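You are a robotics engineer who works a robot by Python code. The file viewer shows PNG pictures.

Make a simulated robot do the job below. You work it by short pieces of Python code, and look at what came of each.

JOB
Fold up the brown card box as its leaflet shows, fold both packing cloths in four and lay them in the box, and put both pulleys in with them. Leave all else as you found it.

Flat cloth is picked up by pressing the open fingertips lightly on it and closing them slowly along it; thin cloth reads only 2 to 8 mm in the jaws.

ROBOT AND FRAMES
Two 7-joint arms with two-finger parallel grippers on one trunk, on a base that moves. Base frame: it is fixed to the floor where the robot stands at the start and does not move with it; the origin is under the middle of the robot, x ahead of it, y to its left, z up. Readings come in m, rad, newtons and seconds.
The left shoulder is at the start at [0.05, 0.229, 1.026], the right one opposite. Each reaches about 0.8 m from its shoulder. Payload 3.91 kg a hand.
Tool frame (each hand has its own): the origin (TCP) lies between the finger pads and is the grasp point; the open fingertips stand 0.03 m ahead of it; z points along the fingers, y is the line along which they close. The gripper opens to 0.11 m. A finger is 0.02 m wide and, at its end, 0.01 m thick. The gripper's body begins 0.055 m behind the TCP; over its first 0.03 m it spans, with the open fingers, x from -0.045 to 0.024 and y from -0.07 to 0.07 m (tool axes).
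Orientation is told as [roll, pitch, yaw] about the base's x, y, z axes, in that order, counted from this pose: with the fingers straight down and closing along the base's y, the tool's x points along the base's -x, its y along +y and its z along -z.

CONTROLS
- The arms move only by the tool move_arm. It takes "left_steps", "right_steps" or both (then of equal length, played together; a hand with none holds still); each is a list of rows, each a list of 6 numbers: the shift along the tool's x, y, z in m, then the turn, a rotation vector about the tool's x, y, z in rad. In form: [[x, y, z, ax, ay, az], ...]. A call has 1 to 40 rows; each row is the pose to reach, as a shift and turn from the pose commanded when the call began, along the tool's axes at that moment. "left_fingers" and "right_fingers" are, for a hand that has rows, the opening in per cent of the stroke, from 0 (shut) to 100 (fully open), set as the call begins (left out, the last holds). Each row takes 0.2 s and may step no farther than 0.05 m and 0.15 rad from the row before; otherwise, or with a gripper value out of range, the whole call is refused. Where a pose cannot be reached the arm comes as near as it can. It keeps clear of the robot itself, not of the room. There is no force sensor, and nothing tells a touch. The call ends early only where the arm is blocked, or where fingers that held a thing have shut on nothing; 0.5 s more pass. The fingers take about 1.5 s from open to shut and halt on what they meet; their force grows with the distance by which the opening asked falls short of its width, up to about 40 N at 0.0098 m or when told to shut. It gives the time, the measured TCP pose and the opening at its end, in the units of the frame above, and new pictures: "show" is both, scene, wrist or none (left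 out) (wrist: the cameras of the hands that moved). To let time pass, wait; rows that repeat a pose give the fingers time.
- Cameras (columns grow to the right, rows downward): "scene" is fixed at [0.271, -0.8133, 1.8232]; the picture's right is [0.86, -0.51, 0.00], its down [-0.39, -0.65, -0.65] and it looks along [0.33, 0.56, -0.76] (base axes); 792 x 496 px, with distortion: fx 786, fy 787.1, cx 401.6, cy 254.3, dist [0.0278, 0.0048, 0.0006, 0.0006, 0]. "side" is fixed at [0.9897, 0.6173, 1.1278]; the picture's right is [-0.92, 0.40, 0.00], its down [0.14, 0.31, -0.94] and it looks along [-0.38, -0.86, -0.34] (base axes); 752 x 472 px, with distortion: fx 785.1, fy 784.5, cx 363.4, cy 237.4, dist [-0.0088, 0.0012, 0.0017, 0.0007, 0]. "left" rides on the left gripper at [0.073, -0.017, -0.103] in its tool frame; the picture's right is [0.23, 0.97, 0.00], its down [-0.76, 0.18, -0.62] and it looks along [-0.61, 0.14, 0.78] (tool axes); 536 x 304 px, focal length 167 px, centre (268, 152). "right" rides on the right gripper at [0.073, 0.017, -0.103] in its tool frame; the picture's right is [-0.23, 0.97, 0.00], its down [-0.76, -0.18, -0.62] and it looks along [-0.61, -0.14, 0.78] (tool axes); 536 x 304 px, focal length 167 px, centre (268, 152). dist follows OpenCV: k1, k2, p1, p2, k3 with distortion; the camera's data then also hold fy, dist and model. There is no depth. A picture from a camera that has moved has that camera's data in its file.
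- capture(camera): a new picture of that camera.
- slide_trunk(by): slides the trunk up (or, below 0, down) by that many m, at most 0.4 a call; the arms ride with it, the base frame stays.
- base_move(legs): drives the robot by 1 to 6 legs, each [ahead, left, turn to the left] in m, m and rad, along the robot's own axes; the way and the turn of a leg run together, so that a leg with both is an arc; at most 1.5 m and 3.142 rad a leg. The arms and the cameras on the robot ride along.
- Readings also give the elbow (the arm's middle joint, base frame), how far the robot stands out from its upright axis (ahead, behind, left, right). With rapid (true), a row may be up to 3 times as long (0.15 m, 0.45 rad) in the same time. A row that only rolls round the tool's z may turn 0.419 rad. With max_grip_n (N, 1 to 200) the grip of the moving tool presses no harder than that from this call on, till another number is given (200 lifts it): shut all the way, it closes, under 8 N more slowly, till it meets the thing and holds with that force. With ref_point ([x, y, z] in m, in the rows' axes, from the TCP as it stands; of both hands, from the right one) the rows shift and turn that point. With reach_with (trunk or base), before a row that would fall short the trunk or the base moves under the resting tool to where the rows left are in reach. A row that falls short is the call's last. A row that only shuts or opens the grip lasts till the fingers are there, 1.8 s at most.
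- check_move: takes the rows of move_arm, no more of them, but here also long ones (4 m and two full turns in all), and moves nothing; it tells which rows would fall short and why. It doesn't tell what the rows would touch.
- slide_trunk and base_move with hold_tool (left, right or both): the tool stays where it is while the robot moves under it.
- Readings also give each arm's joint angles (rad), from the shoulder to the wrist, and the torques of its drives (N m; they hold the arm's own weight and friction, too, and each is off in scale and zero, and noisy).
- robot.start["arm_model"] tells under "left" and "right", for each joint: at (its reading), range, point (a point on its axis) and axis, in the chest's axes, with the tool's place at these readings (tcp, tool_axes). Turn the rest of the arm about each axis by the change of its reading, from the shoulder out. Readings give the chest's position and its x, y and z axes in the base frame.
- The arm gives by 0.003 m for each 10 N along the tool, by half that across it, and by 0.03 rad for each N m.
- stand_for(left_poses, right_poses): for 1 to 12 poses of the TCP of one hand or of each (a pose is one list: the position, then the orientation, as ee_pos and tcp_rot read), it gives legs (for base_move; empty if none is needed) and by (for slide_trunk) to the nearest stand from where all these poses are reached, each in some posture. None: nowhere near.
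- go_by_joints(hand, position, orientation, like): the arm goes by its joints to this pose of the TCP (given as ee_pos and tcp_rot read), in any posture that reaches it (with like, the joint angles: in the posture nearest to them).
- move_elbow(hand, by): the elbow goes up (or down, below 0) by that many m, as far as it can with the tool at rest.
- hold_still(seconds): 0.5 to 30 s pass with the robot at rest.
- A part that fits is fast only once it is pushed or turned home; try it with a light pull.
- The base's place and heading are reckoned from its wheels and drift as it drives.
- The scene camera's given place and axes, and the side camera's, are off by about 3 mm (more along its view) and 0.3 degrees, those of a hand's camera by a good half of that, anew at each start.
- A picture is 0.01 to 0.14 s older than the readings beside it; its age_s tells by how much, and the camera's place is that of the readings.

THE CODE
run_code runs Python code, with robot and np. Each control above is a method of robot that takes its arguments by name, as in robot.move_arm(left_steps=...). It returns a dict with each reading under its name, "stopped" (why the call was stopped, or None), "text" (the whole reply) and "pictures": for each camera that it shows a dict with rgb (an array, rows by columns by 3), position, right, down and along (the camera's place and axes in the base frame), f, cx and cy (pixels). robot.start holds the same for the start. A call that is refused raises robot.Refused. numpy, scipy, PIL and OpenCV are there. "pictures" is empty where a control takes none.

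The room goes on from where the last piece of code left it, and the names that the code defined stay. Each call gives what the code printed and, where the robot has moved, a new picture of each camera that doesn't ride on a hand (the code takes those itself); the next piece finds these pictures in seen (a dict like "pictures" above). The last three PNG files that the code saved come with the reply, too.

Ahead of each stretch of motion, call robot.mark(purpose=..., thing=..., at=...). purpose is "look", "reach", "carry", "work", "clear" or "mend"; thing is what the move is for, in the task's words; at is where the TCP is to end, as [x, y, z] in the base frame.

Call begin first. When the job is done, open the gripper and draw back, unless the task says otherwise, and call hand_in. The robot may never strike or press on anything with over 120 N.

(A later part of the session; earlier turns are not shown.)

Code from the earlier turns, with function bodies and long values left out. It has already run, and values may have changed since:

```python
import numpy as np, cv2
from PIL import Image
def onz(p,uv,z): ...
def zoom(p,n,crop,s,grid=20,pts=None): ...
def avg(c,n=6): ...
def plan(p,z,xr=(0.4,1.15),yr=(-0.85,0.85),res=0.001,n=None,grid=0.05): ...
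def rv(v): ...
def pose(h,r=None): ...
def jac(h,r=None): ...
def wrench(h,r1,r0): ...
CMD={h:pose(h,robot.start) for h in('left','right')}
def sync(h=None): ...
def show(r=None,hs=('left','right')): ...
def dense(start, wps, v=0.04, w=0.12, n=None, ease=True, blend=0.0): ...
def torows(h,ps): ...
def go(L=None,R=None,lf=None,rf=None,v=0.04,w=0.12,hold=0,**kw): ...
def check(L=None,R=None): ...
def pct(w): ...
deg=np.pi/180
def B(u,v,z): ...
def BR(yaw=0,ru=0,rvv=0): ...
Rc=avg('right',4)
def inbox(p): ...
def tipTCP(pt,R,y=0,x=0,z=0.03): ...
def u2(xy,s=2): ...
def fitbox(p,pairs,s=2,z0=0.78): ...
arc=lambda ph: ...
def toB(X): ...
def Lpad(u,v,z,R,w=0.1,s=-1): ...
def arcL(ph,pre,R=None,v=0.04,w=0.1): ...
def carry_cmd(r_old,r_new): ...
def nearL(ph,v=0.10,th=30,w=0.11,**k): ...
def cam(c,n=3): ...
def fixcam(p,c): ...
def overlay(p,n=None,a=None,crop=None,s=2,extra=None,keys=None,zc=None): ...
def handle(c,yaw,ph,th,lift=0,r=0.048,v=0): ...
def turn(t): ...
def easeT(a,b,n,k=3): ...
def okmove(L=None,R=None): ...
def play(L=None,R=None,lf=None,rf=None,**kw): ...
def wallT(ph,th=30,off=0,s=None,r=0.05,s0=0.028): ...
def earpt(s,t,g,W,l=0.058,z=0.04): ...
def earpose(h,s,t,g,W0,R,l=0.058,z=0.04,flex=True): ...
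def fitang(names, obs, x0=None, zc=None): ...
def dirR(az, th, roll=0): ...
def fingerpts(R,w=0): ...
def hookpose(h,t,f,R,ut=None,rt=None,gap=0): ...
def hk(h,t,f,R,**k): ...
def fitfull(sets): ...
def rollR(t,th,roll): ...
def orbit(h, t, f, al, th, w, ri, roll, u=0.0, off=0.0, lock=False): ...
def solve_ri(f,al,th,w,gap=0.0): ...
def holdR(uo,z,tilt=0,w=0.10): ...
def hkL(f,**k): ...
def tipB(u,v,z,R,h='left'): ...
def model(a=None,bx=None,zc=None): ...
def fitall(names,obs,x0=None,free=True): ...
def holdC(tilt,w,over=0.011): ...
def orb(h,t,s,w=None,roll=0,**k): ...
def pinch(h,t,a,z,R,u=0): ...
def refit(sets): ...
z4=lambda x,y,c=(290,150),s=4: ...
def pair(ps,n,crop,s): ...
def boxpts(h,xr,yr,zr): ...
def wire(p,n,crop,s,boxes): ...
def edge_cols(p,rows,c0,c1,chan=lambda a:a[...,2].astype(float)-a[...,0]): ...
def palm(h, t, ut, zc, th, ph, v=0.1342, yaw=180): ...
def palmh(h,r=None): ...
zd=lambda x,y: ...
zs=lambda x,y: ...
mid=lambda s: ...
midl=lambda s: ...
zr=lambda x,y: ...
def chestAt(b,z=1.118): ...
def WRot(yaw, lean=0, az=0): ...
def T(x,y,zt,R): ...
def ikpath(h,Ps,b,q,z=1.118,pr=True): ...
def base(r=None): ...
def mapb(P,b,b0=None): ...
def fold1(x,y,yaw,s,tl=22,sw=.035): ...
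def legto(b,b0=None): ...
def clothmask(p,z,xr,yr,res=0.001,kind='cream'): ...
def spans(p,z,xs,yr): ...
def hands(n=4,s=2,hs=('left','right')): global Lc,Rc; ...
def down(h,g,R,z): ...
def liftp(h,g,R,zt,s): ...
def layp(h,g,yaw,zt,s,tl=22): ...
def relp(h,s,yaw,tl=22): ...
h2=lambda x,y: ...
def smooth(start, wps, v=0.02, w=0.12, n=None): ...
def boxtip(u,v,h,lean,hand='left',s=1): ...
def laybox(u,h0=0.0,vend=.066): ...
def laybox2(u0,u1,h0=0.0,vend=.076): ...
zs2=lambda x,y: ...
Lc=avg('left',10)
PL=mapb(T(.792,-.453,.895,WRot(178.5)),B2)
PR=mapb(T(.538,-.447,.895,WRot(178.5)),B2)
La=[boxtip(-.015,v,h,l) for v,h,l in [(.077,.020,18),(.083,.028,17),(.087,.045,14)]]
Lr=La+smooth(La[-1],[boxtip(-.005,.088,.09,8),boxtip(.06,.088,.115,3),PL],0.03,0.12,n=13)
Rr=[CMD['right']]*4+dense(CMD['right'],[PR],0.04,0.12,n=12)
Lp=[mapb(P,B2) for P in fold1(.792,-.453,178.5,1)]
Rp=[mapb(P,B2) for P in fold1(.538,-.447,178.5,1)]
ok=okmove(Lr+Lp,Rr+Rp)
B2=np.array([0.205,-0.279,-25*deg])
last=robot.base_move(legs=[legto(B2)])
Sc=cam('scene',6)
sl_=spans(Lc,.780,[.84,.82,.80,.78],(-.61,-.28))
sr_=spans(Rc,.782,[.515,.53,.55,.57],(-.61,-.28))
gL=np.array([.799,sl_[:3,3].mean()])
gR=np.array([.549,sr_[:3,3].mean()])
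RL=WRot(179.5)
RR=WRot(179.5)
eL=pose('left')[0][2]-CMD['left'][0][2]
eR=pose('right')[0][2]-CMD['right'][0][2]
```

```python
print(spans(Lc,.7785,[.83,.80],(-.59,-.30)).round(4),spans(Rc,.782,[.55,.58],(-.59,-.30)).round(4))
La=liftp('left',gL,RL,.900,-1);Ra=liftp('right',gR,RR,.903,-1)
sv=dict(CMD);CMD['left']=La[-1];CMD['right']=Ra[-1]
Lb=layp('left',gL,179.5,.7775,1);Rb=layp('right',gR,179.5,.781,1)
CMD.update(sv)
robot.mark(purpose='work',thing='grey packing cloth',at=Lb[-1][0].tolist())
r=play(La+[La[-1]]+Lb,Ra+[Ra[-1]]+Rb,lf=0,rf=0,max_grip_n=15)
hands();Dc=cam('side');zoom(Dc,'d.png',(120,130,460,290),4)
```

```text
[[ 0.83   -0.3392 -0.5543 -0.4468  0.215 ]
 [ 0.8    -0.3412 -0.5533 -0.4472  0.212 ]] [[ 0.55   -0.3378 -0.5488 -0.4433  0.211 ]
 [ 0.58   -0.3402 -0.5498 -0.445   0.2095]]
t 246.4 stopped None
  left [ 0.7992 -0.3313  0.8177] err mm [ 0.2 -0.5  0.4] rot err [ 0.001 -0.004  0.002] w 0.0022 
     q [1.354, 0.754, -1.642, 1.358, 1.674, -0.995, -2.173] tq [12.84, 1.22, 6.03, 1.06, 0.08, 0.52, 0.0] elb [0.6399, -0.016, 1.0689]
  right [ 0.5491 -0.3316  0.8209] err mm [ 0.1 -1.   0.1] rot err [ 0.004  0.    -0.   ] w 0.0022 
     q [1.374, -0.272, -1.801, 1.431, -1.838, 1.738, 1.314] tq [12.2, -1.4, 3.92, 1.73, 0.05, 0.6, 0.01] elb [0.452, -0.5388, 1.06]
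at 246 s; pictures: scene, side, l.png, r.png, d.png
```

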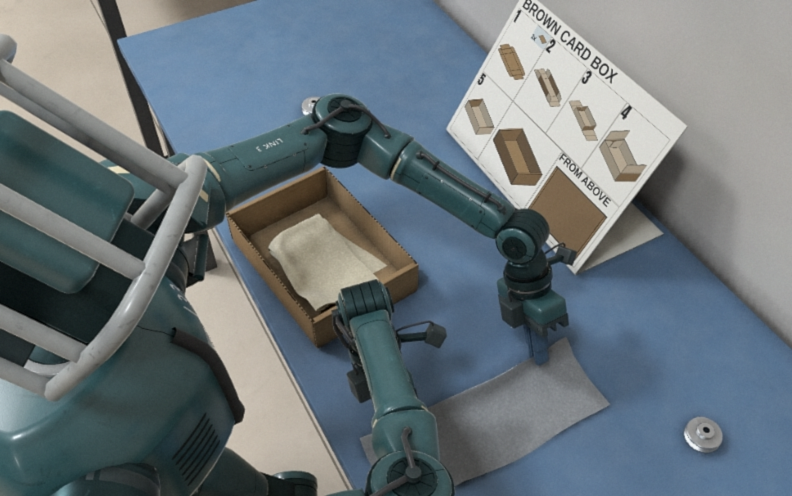

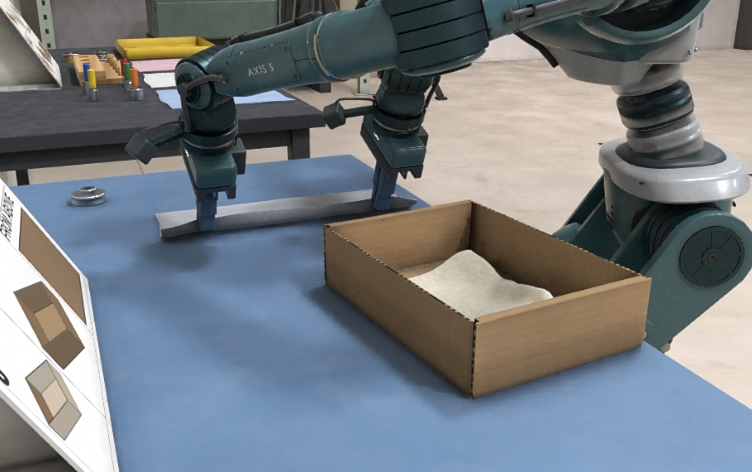

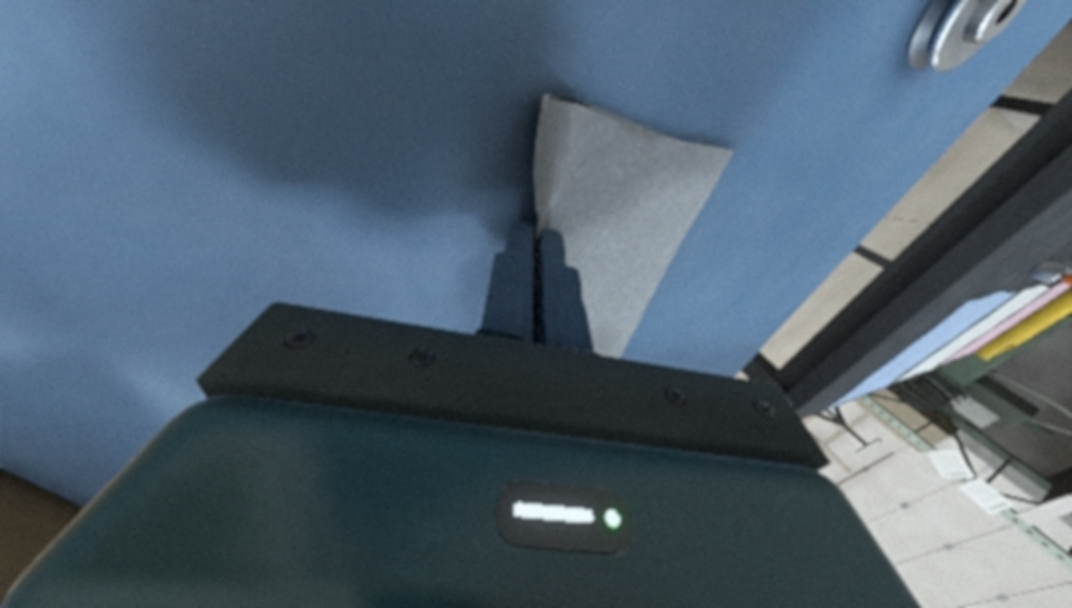

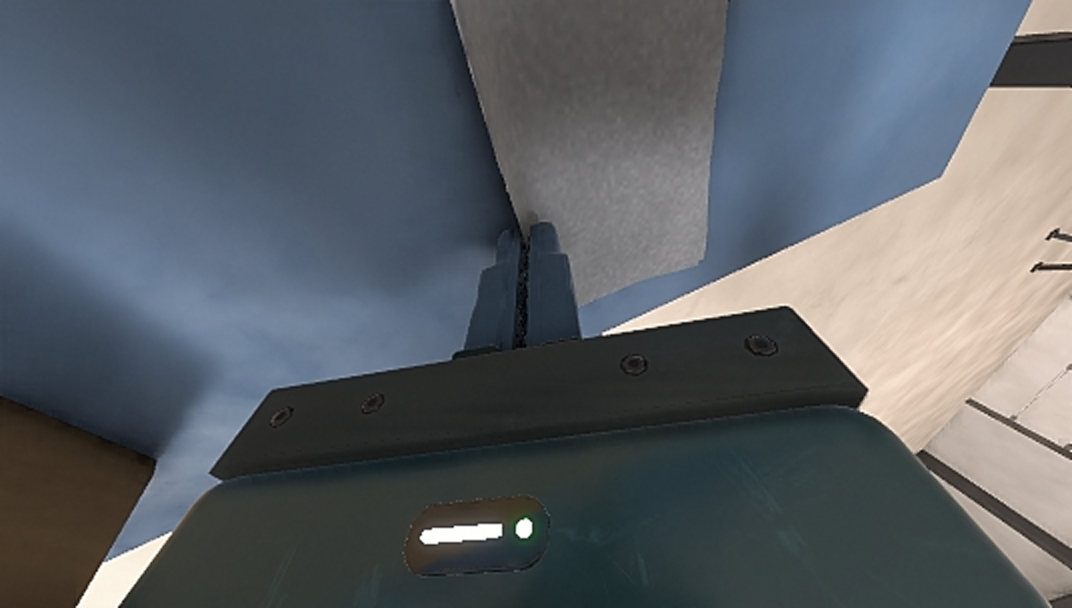

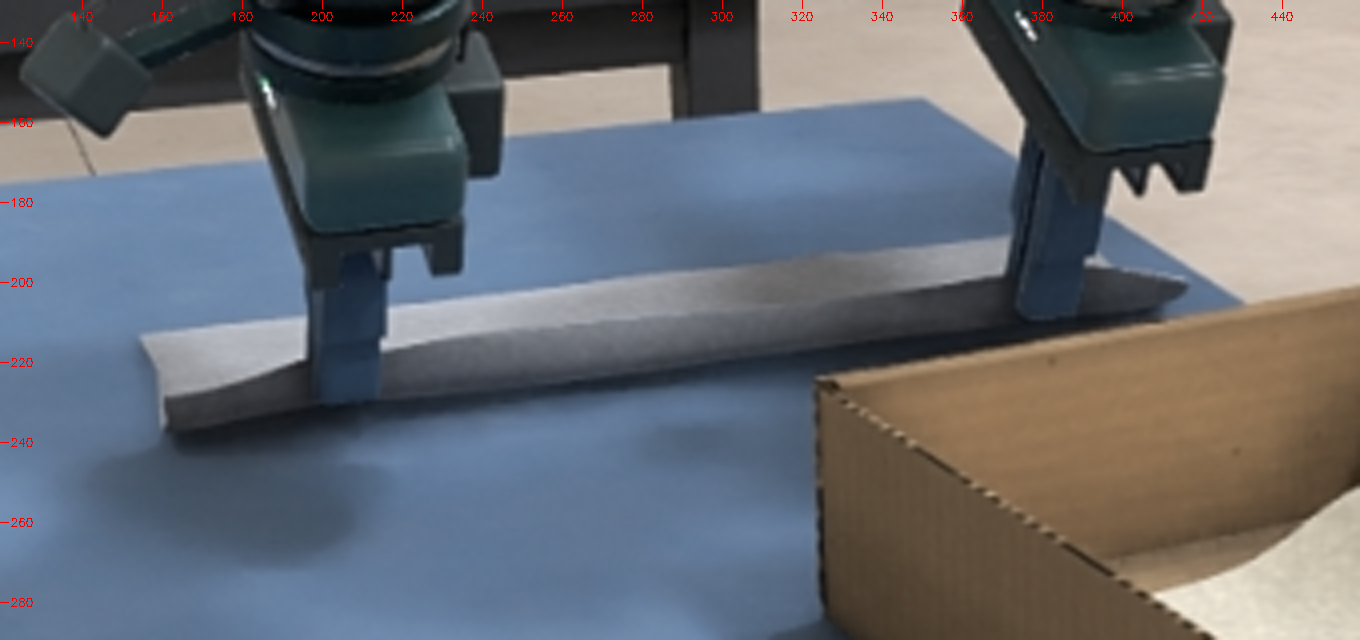

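```python
b=base()
La=relp('left',1,179.5);Ra=relp('right',1,179.5)
Lr=La+dense(La[-1],[T(.785,-.33,.85,WRot(194,14,90)),T(.675,-.382,.89,WRot(270))],0.03,0.13,n=14)
pw=np.r_[b[:2],0]+rv([0,0,b[2]])@[.43,-.23,0]
Rr=Ra+dense(Ra[-1],[T(.54,-.335,.86,WRot(178,14,90)),T(.515,-.45,.90,WRot(170,4,90)),T(pw[0],pw[1],.92,WRot(160))],0.04,0.13,n=14)
robot.mark(purpose='reach',thing='grey packing cloth',at=Lr[-1][0].tolist())
r=play(Lr,Rr,lf=pct(.028),rf=pct(.028))
hands();Sc=cam('scene');plan(Lc,0.780,(0.44,0.92),(-0.54,-0.22),0.0005,'p1.png')
B4=np.array([0.24,-0.22,10*deg])
q=ikpath('left',[boxtip(0,v,h,l,s=-1) for v,h,l in [(-.07,.26,0),(-.08,.19,0),(-.133,.186,0),(-.04,.11,9),(.076,.03,18)]],B4,np.array([1.6,.3,-1.6,1.5,1.6,-1.5,-2.]))
```

```text
t 251.0 stopped None
  left [ 0.6747 -0.3827  0.9201] err mm [-0.3 -0.7  0.1] rot err [0.002 0.004 0.002] w 0.0281 
     q [1.642, 0.536, -1.709, 1.672, 1.627, -1.466, -0.002] tq [12.35, 0.3, 5.96, 0.15, 0.04, -0.04, 0.0] elb [0.6548, -0.0852, 1.1409]
  right [ 0.4918 -0.6715  0.9499] err mm [-0.1  0.6 -0.1] rot err [ 0.002 -0.003 -0.002] w 0.0281 
     q [1.513, 0.948, -1.447, 1.936, -1.573, 1.653, 0.897] tq [12.05, -0.4, 4.07, -0.1, -0.06, -0.02, -0.04] elb [0.2251, -0.8099, 1.1151]
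  left [0.595 0.068 1.068] [ 1.84  0.92 -1.43  1.93  1.85 -1.84 -2.16] err 0.0 0.0 margin j6 0.17
  left [0.594 0.078 0.998] [ 1.71  0.98 -1.51  2.01  1.72 -1.7  -2.19] err 0.0 0.0 margin j6 0.31
  left [0.59  0.131 0.994] [ 1.7   1.11 -1.51  1.98  1.7  -1.71 -2.35] err 0.0 0.0 margin j6 0.30
  left [0.599 0.034 0.918] [ 1.58  0.79 -1.63  2.03  1.5  -1.67 -1.98] err 0.0 0.0 margin j6 0.34
  left [ 0.609 -0.087  0.837] [ 1.44  0.29 -1.75  1.78  1.36 -1.7  -1.71] err 0.0 0.0 margin j6 0.31
at 251 s; pictures: scene, side, l.png, r.png, p1.png
```

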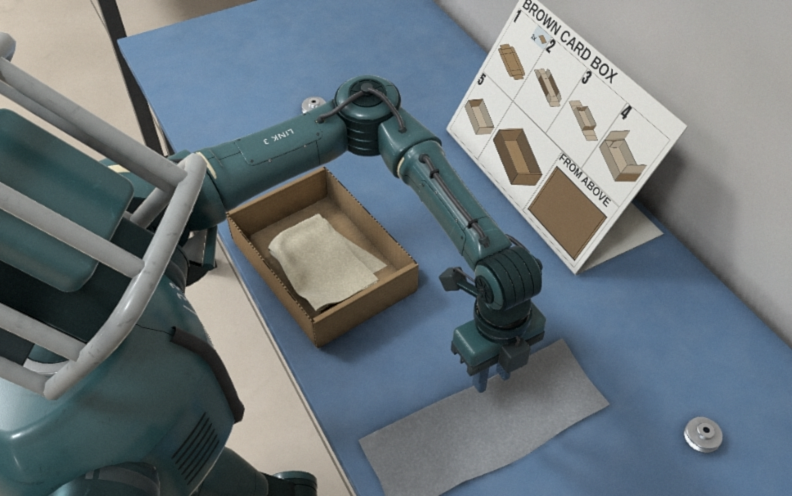

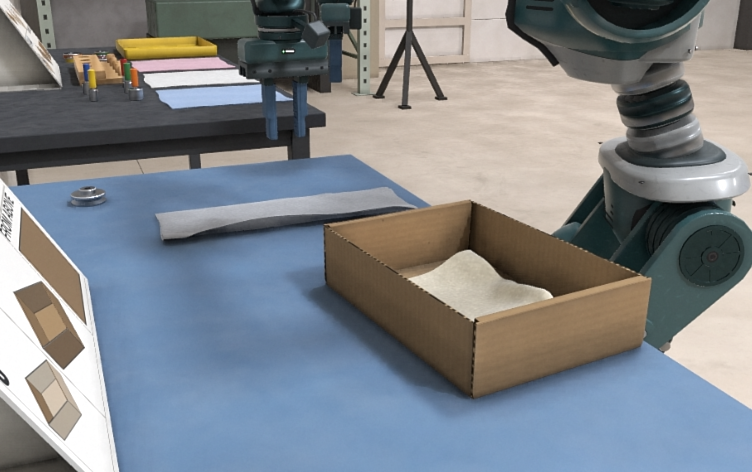

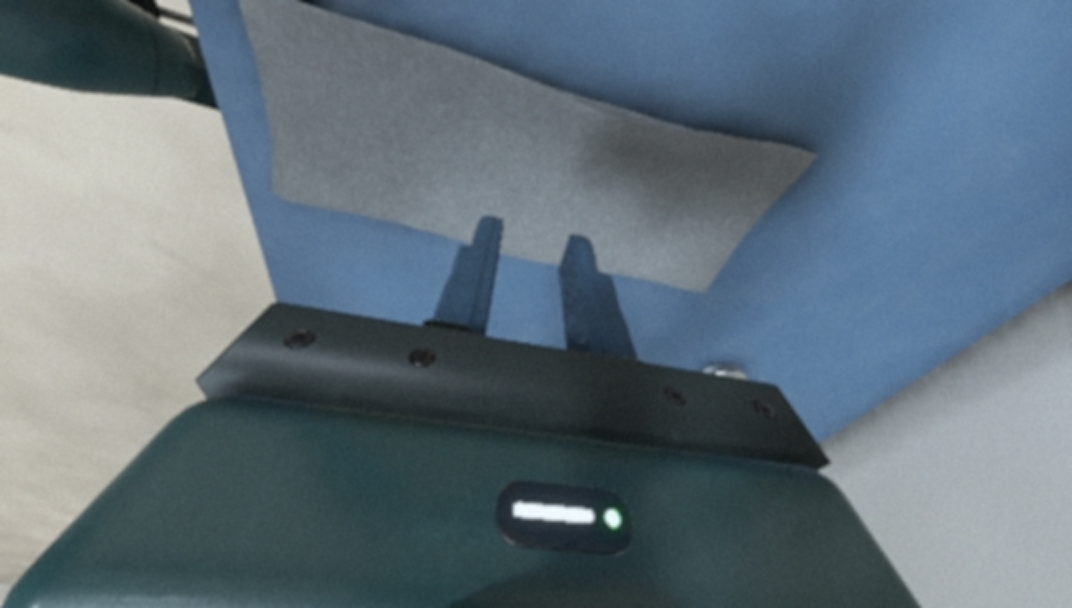

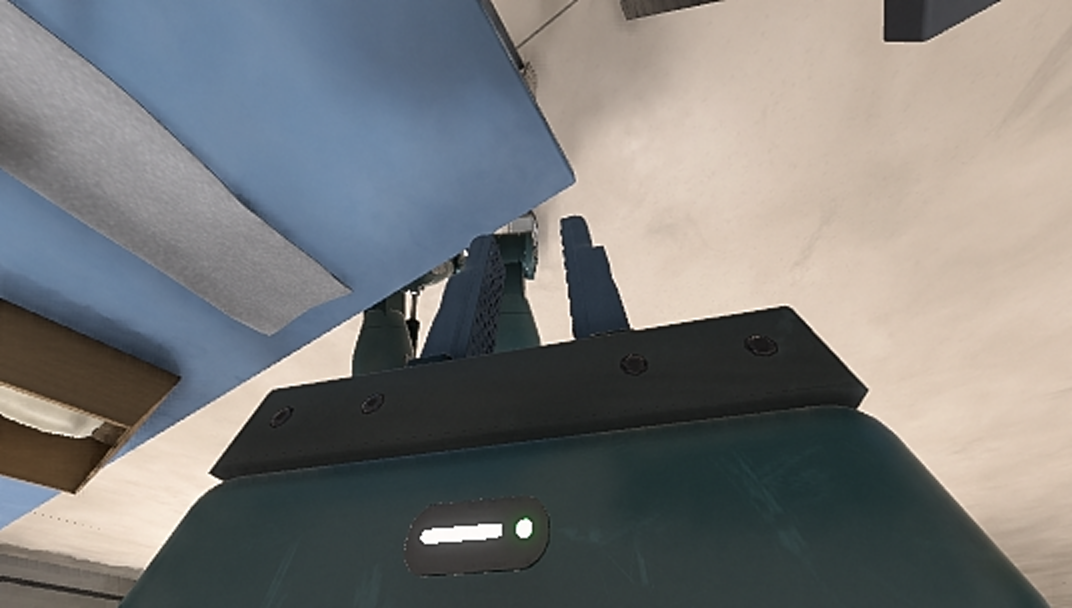

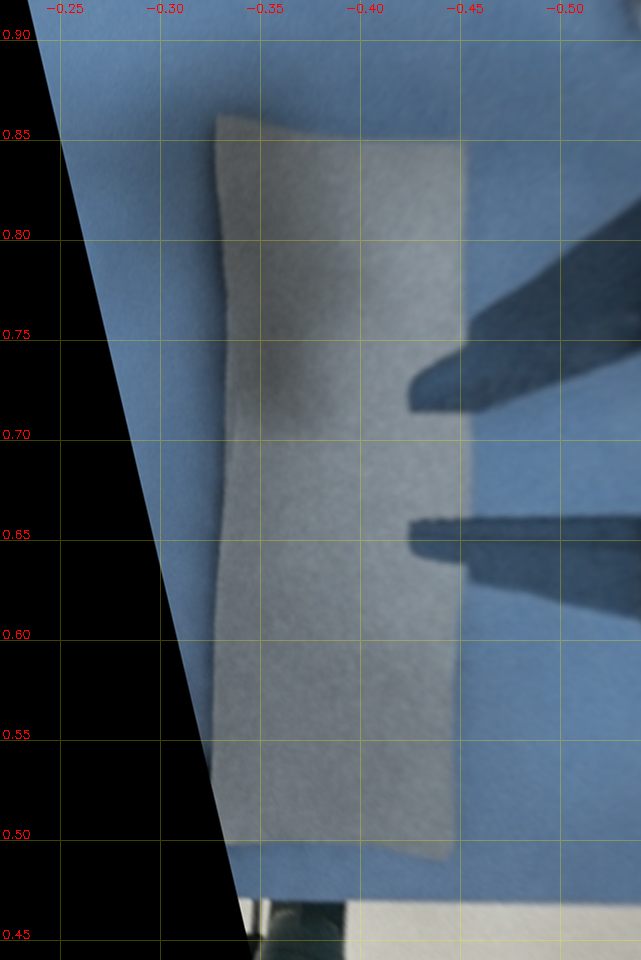

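```python
Dc=cam('side',10);zoom(Dc,'d.png',(140,170,440,260),5)
Sc=cam('scene',8);zoom(Sc,'s.png',(340,320,640,496),5)
Rc=avg('right',6);zoom(Rc,'r.png',(0,0,200,190),5)
```

```text
at 251 s; pictures: d.png, s.png, r.png
```

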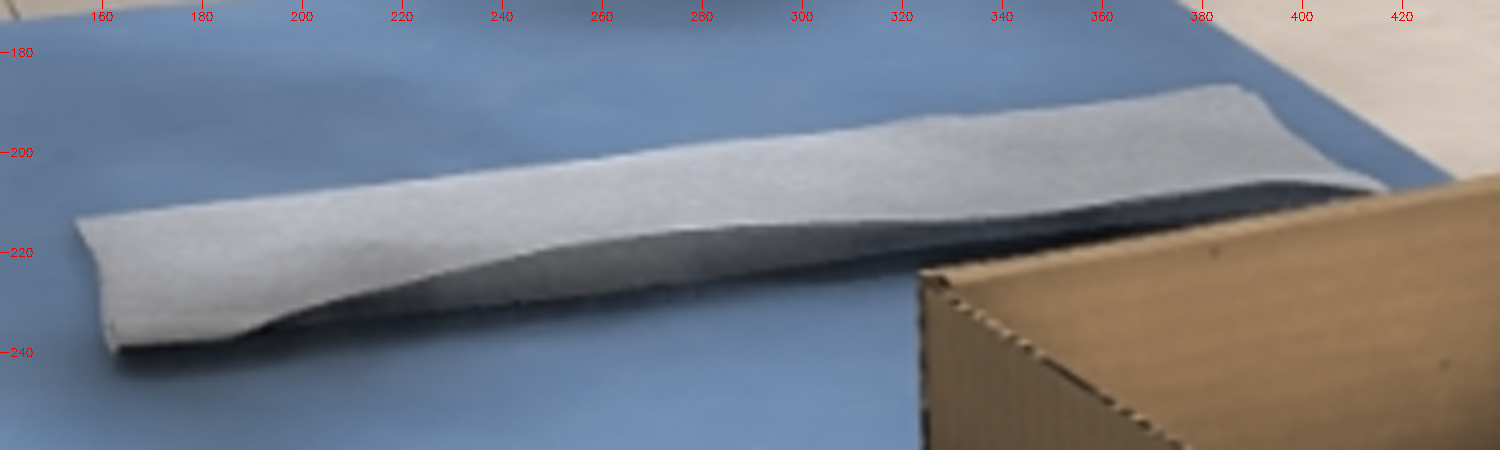

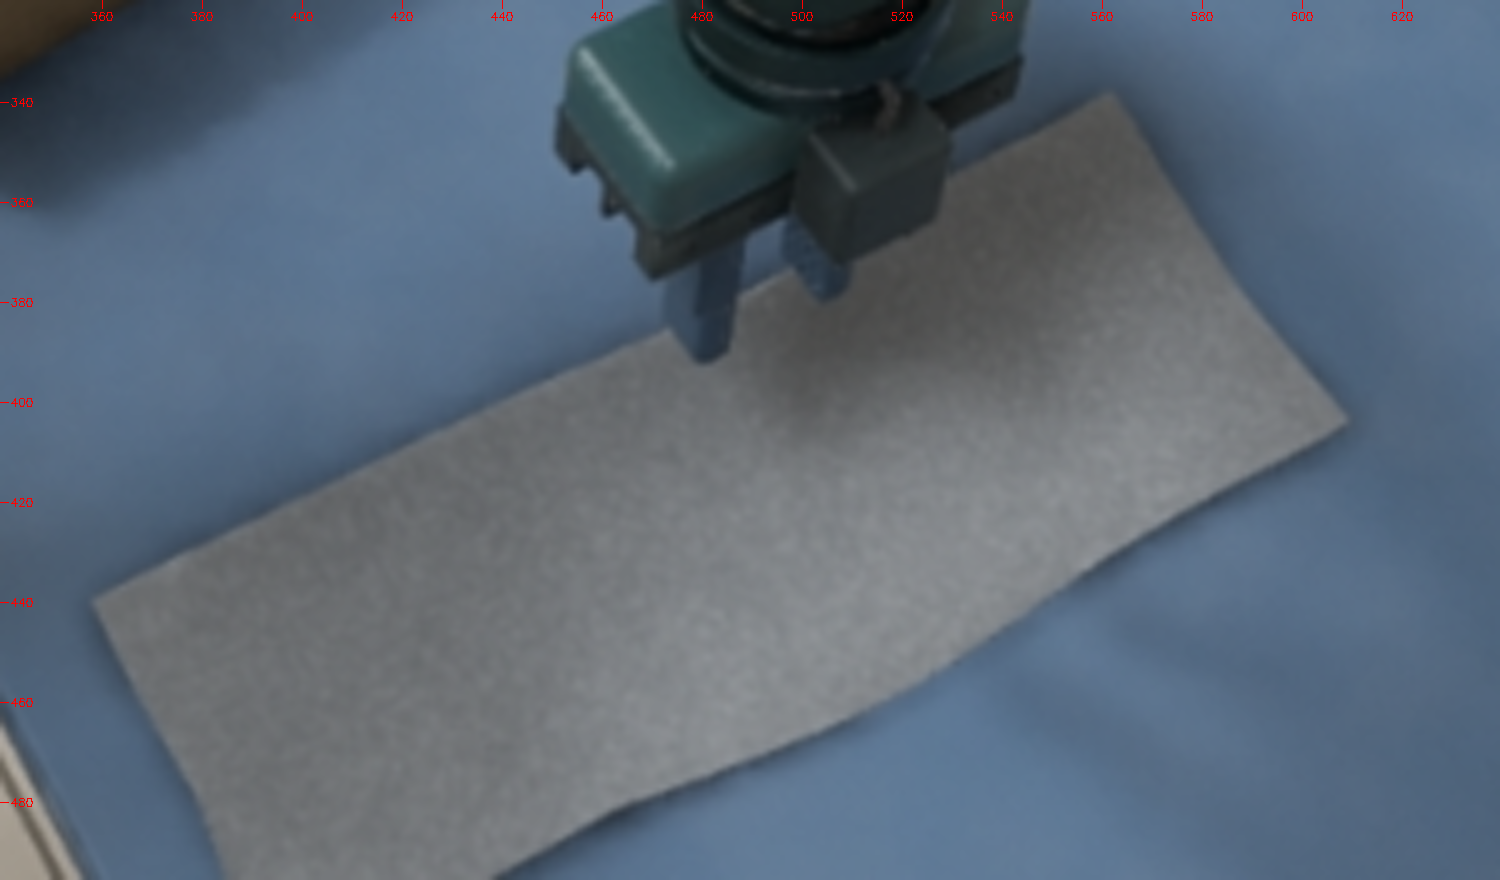

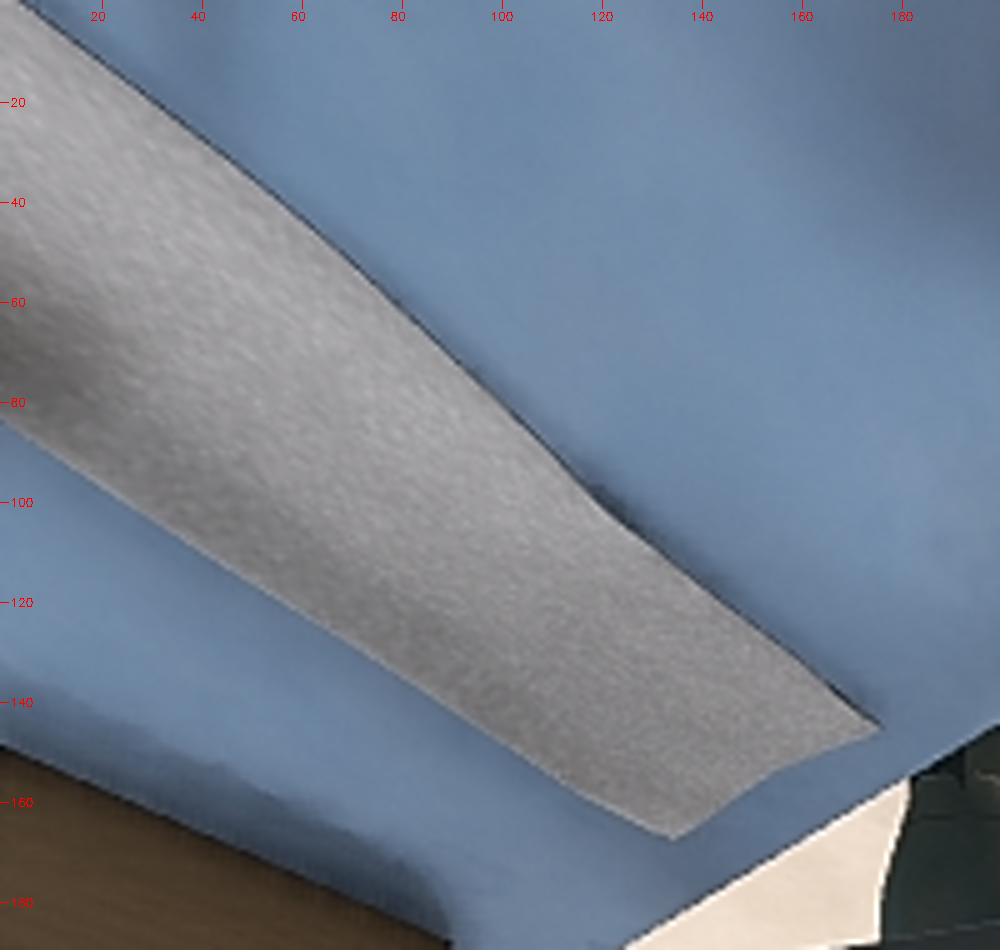

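```python
g2=np.array([.6745,-.382]);R2_=WRot(269.3);Lflat=dict(Lc);Sflat=dict(Sc)
robot.mark(purpose='reach',thing='grey packing cloth',at=[*g2,.805])
r=play(down('left',g2,R2_,.8048),None,lf=pct(.054))
e=pose('left')[0][2]-CMD['left'][0][2]
if 0.002<e<0.0065:
    robot.mark(purpose='work',thing='grey packing cloth',at=[*g2,.805])
    r=play([CMD['left']]*16,None,lf=0,max_grip_n=7.5)
hands();Sc=cam('scene',6);Dc=cam('side',6)
a=plan(Sflat,0.781,(0.44,0.92),(-0.54,-0.24),0.0006);b_=plan(Sc,0.781,(0.44,0.92),(-0.54,-0.24),0.0006);c=plan(Lc,0.780,(0.44,0.92),(-0.54,-0.24),0.0006)
Image.fromarray(np.hstack([a,b_,c])).save('p1.png');zoom(Dc,'d.png',(140,150,440,260),5)
```

```text
t 252.6 stopped None
  left [ 0.6738 -0.3834  0.8092] err mm [-0.7 -1.4  4.4] rot err [-0.002 -0.004  0.002] w 0.0544 
     q [1.457, 0.494, -1.815, 1.593, 1.457, -1.274, -0.012] tq [9.11, 1.1, 3.44, -0.19, -0.38, 0.44, -0.05] elb [0.6528, -0.0968, 1.088]
t 259.0 stopped None
  left [ 0.6745 -0.3835  0.8093] err mm [ 0.  -1.5  4.5] rot err [-0.005  0.    -0.002] w 0.0122 
     q [1.454, 0.496, -1.808, 1.592, 1.457, -1.276, -0.021] tq [8.76, 0.47, 2.66, 0.83, 0.0, 0.07, -0.08] elb [0.653, -0.096, 1.0869]
at 259 s; pictures: scene, side, r.png, p1.png, d.png
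```

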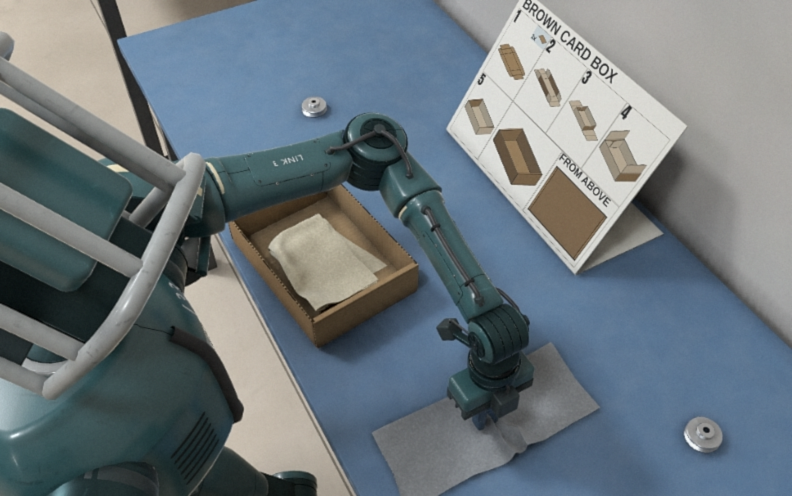

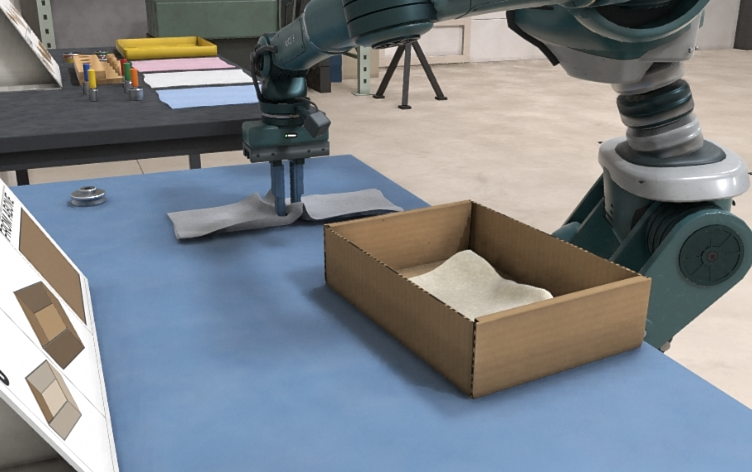

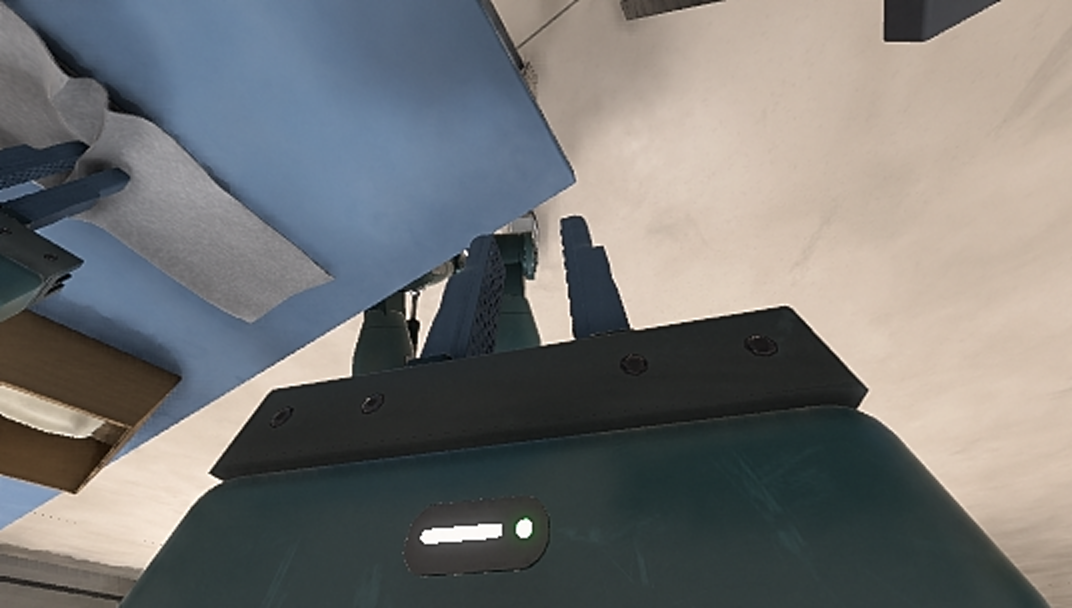

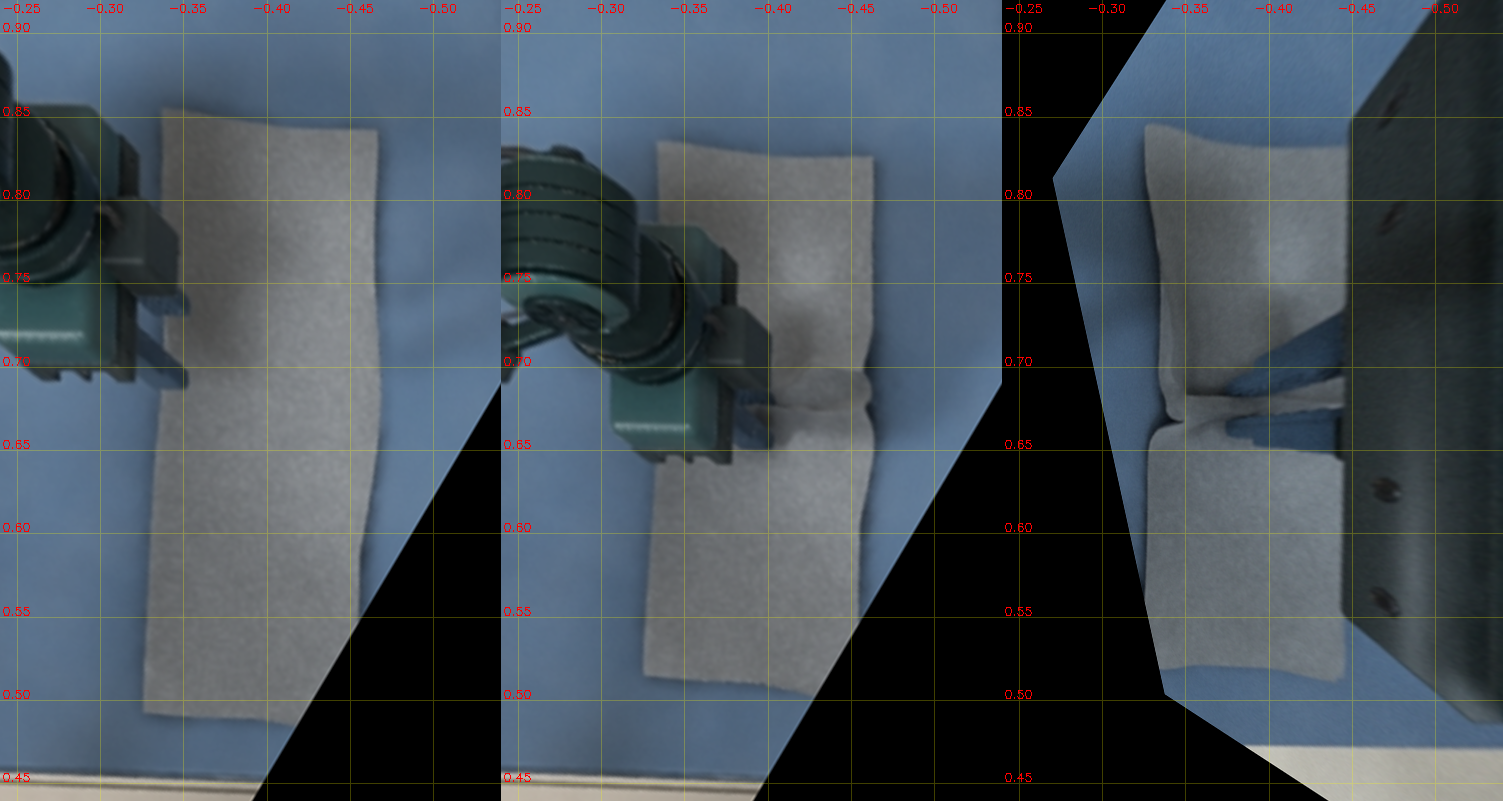

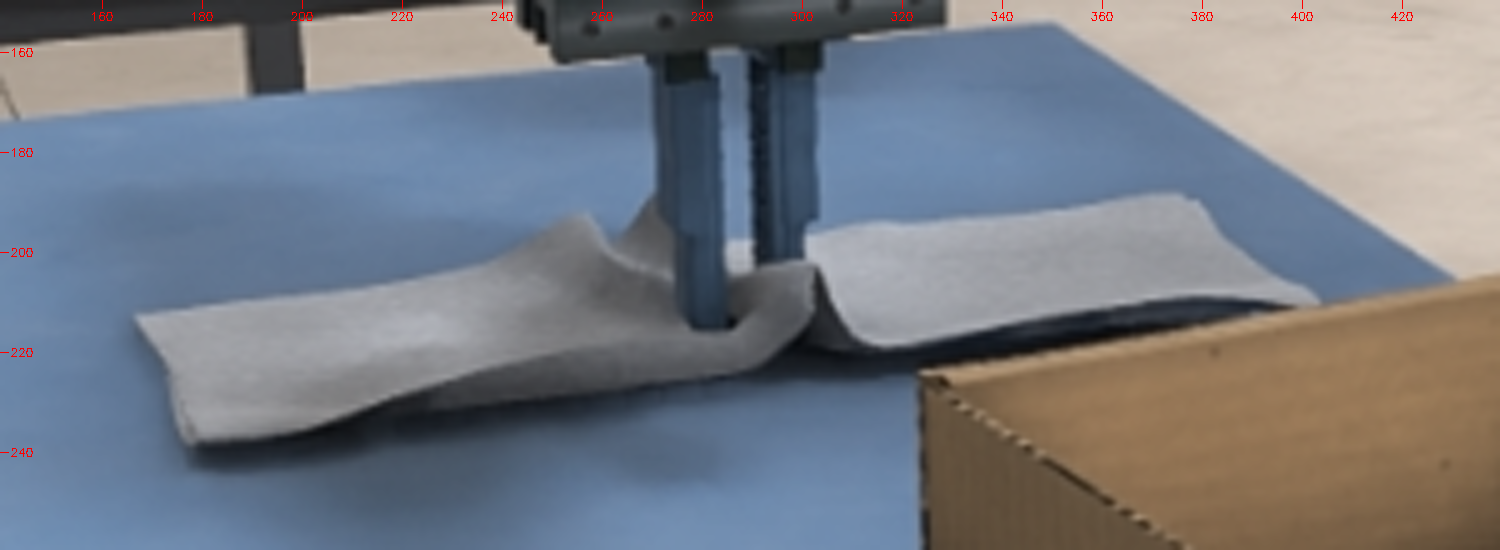

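```python
robot.mark(purpose='work',thing='grey packing cloth',at=[*g2,.805])
r=play([CMD['left']],None,lf=0,max_grip_n=16)
hands(hs=('right',));Sc=cam('scene',6);Dc=cam('side',6)
b_=plan(Sc,0.781,(0.44,0.92),(-0.54,-0.24),0.0006,'p1.png');zoom(Dc,'d.png',(140,150,440,260),5);zoom(Rc,'r.png',(0,0,200,190),5)
```

```text
t 259.8 stopped None
  left [ 0.6744 -0.3838  0.8094] err mm [-0.1 -1.8  4.6] rot err [-0.004 -0.002 -0.004] w 0.0104 
     q [1.454, 0.494, -1.808, 1.59, 1.457, -1.279, -0.019] tq [8.75, 0.82, 2.73, 0.57, -0.06, 0.14, 0.03] elb [0.6529, -0.097, 1.087]
at 260 s; pictures: scene, side, p1.png, d.png, r.png
```

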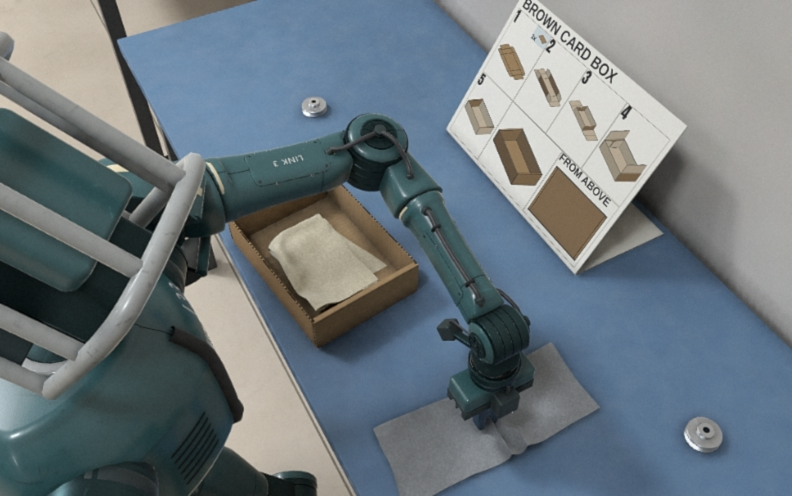

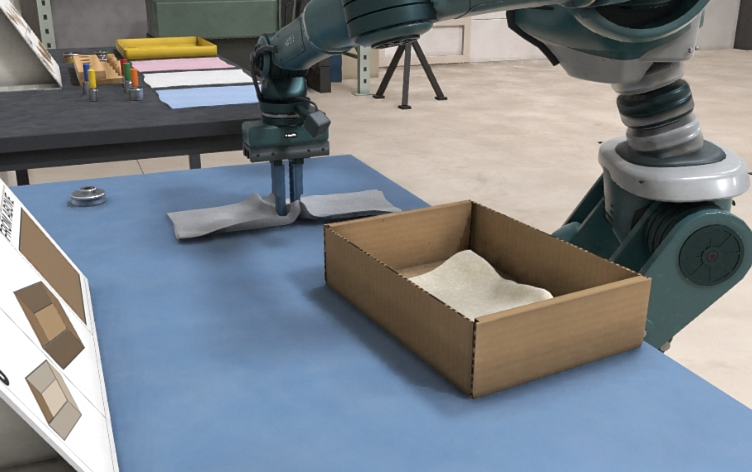

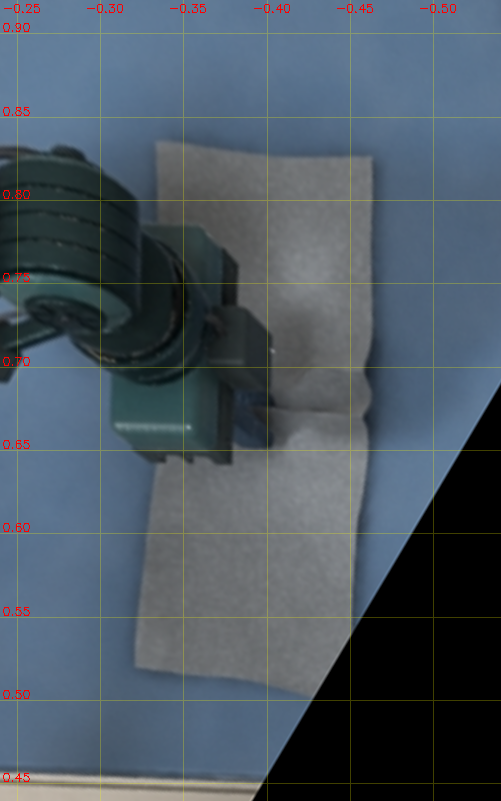

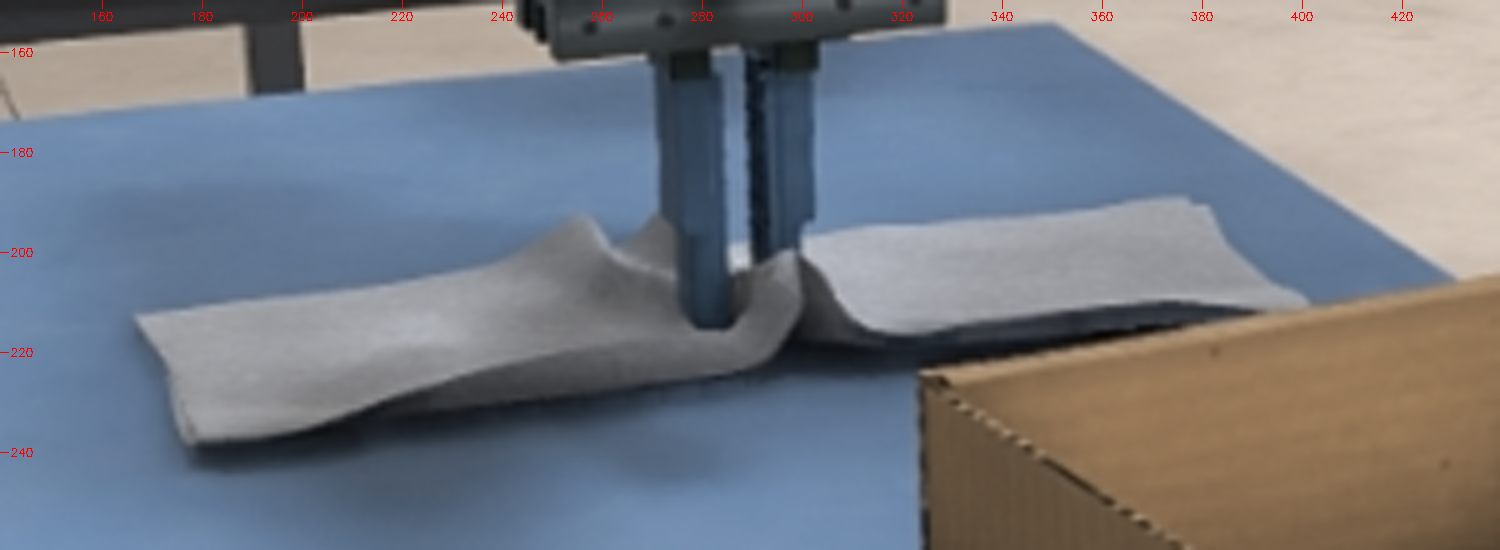

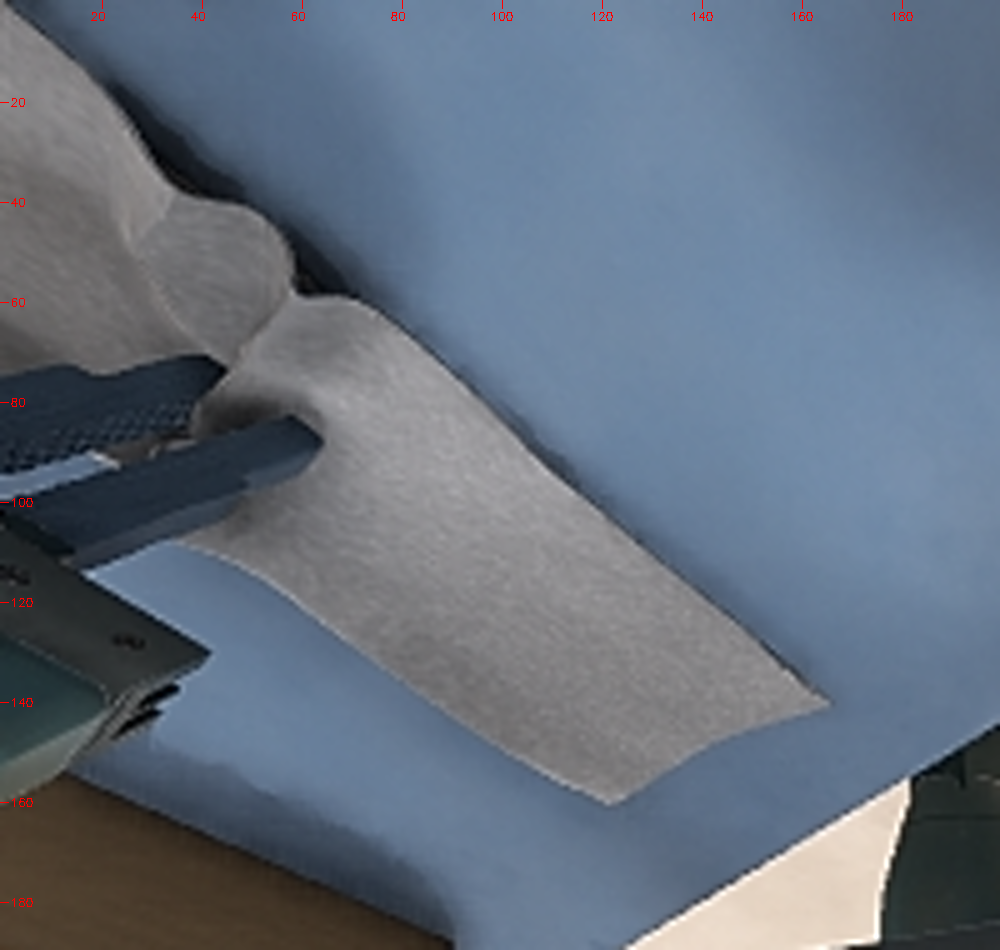

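```python
Lr=dense(CMD['left'],[(np.r_[g2,.83],R2_),(np.r_[g2,.985],R2_)],0.022,0.1,n=12)
Lr=Lr[:-1]+dense(Lr[-2],[(np.r_[g2,1.0],WRot(266)),(np.r_[g2+[-.012,.008],1.05],WRot(235)),(np.r_[g2+[-.035,.025],1.075],WRot(205))],0.022,0.12,n=11,ease=False)
robot.mark(purpose='carry',thing='grey packing cloth',at=Lr[-1][0].tolist())
r=play(Lr,None)
hands();Dc=cam('side',6);zoom(Dc,'d.png',(180,0,440,260),4)
```

```text
t 264.6 stopped None
  left [ 0.6395 -0.3574  1.0748] err mm [ 0.  -0.4 -0.2] rot err [-0.001  0.002 -0.002] w 0.0081 
     q [1.855, 0.588, -1.475, 1.759, 1.857, -1.772, -1.056] tq [11.42, -0.09, 5.98, -0.77, 0.13, -0.11, -0.06] elb [0.6439, -0.064, 1.2]
at 266 s; pictures: scene, side, l.png, r.png, d.png
```

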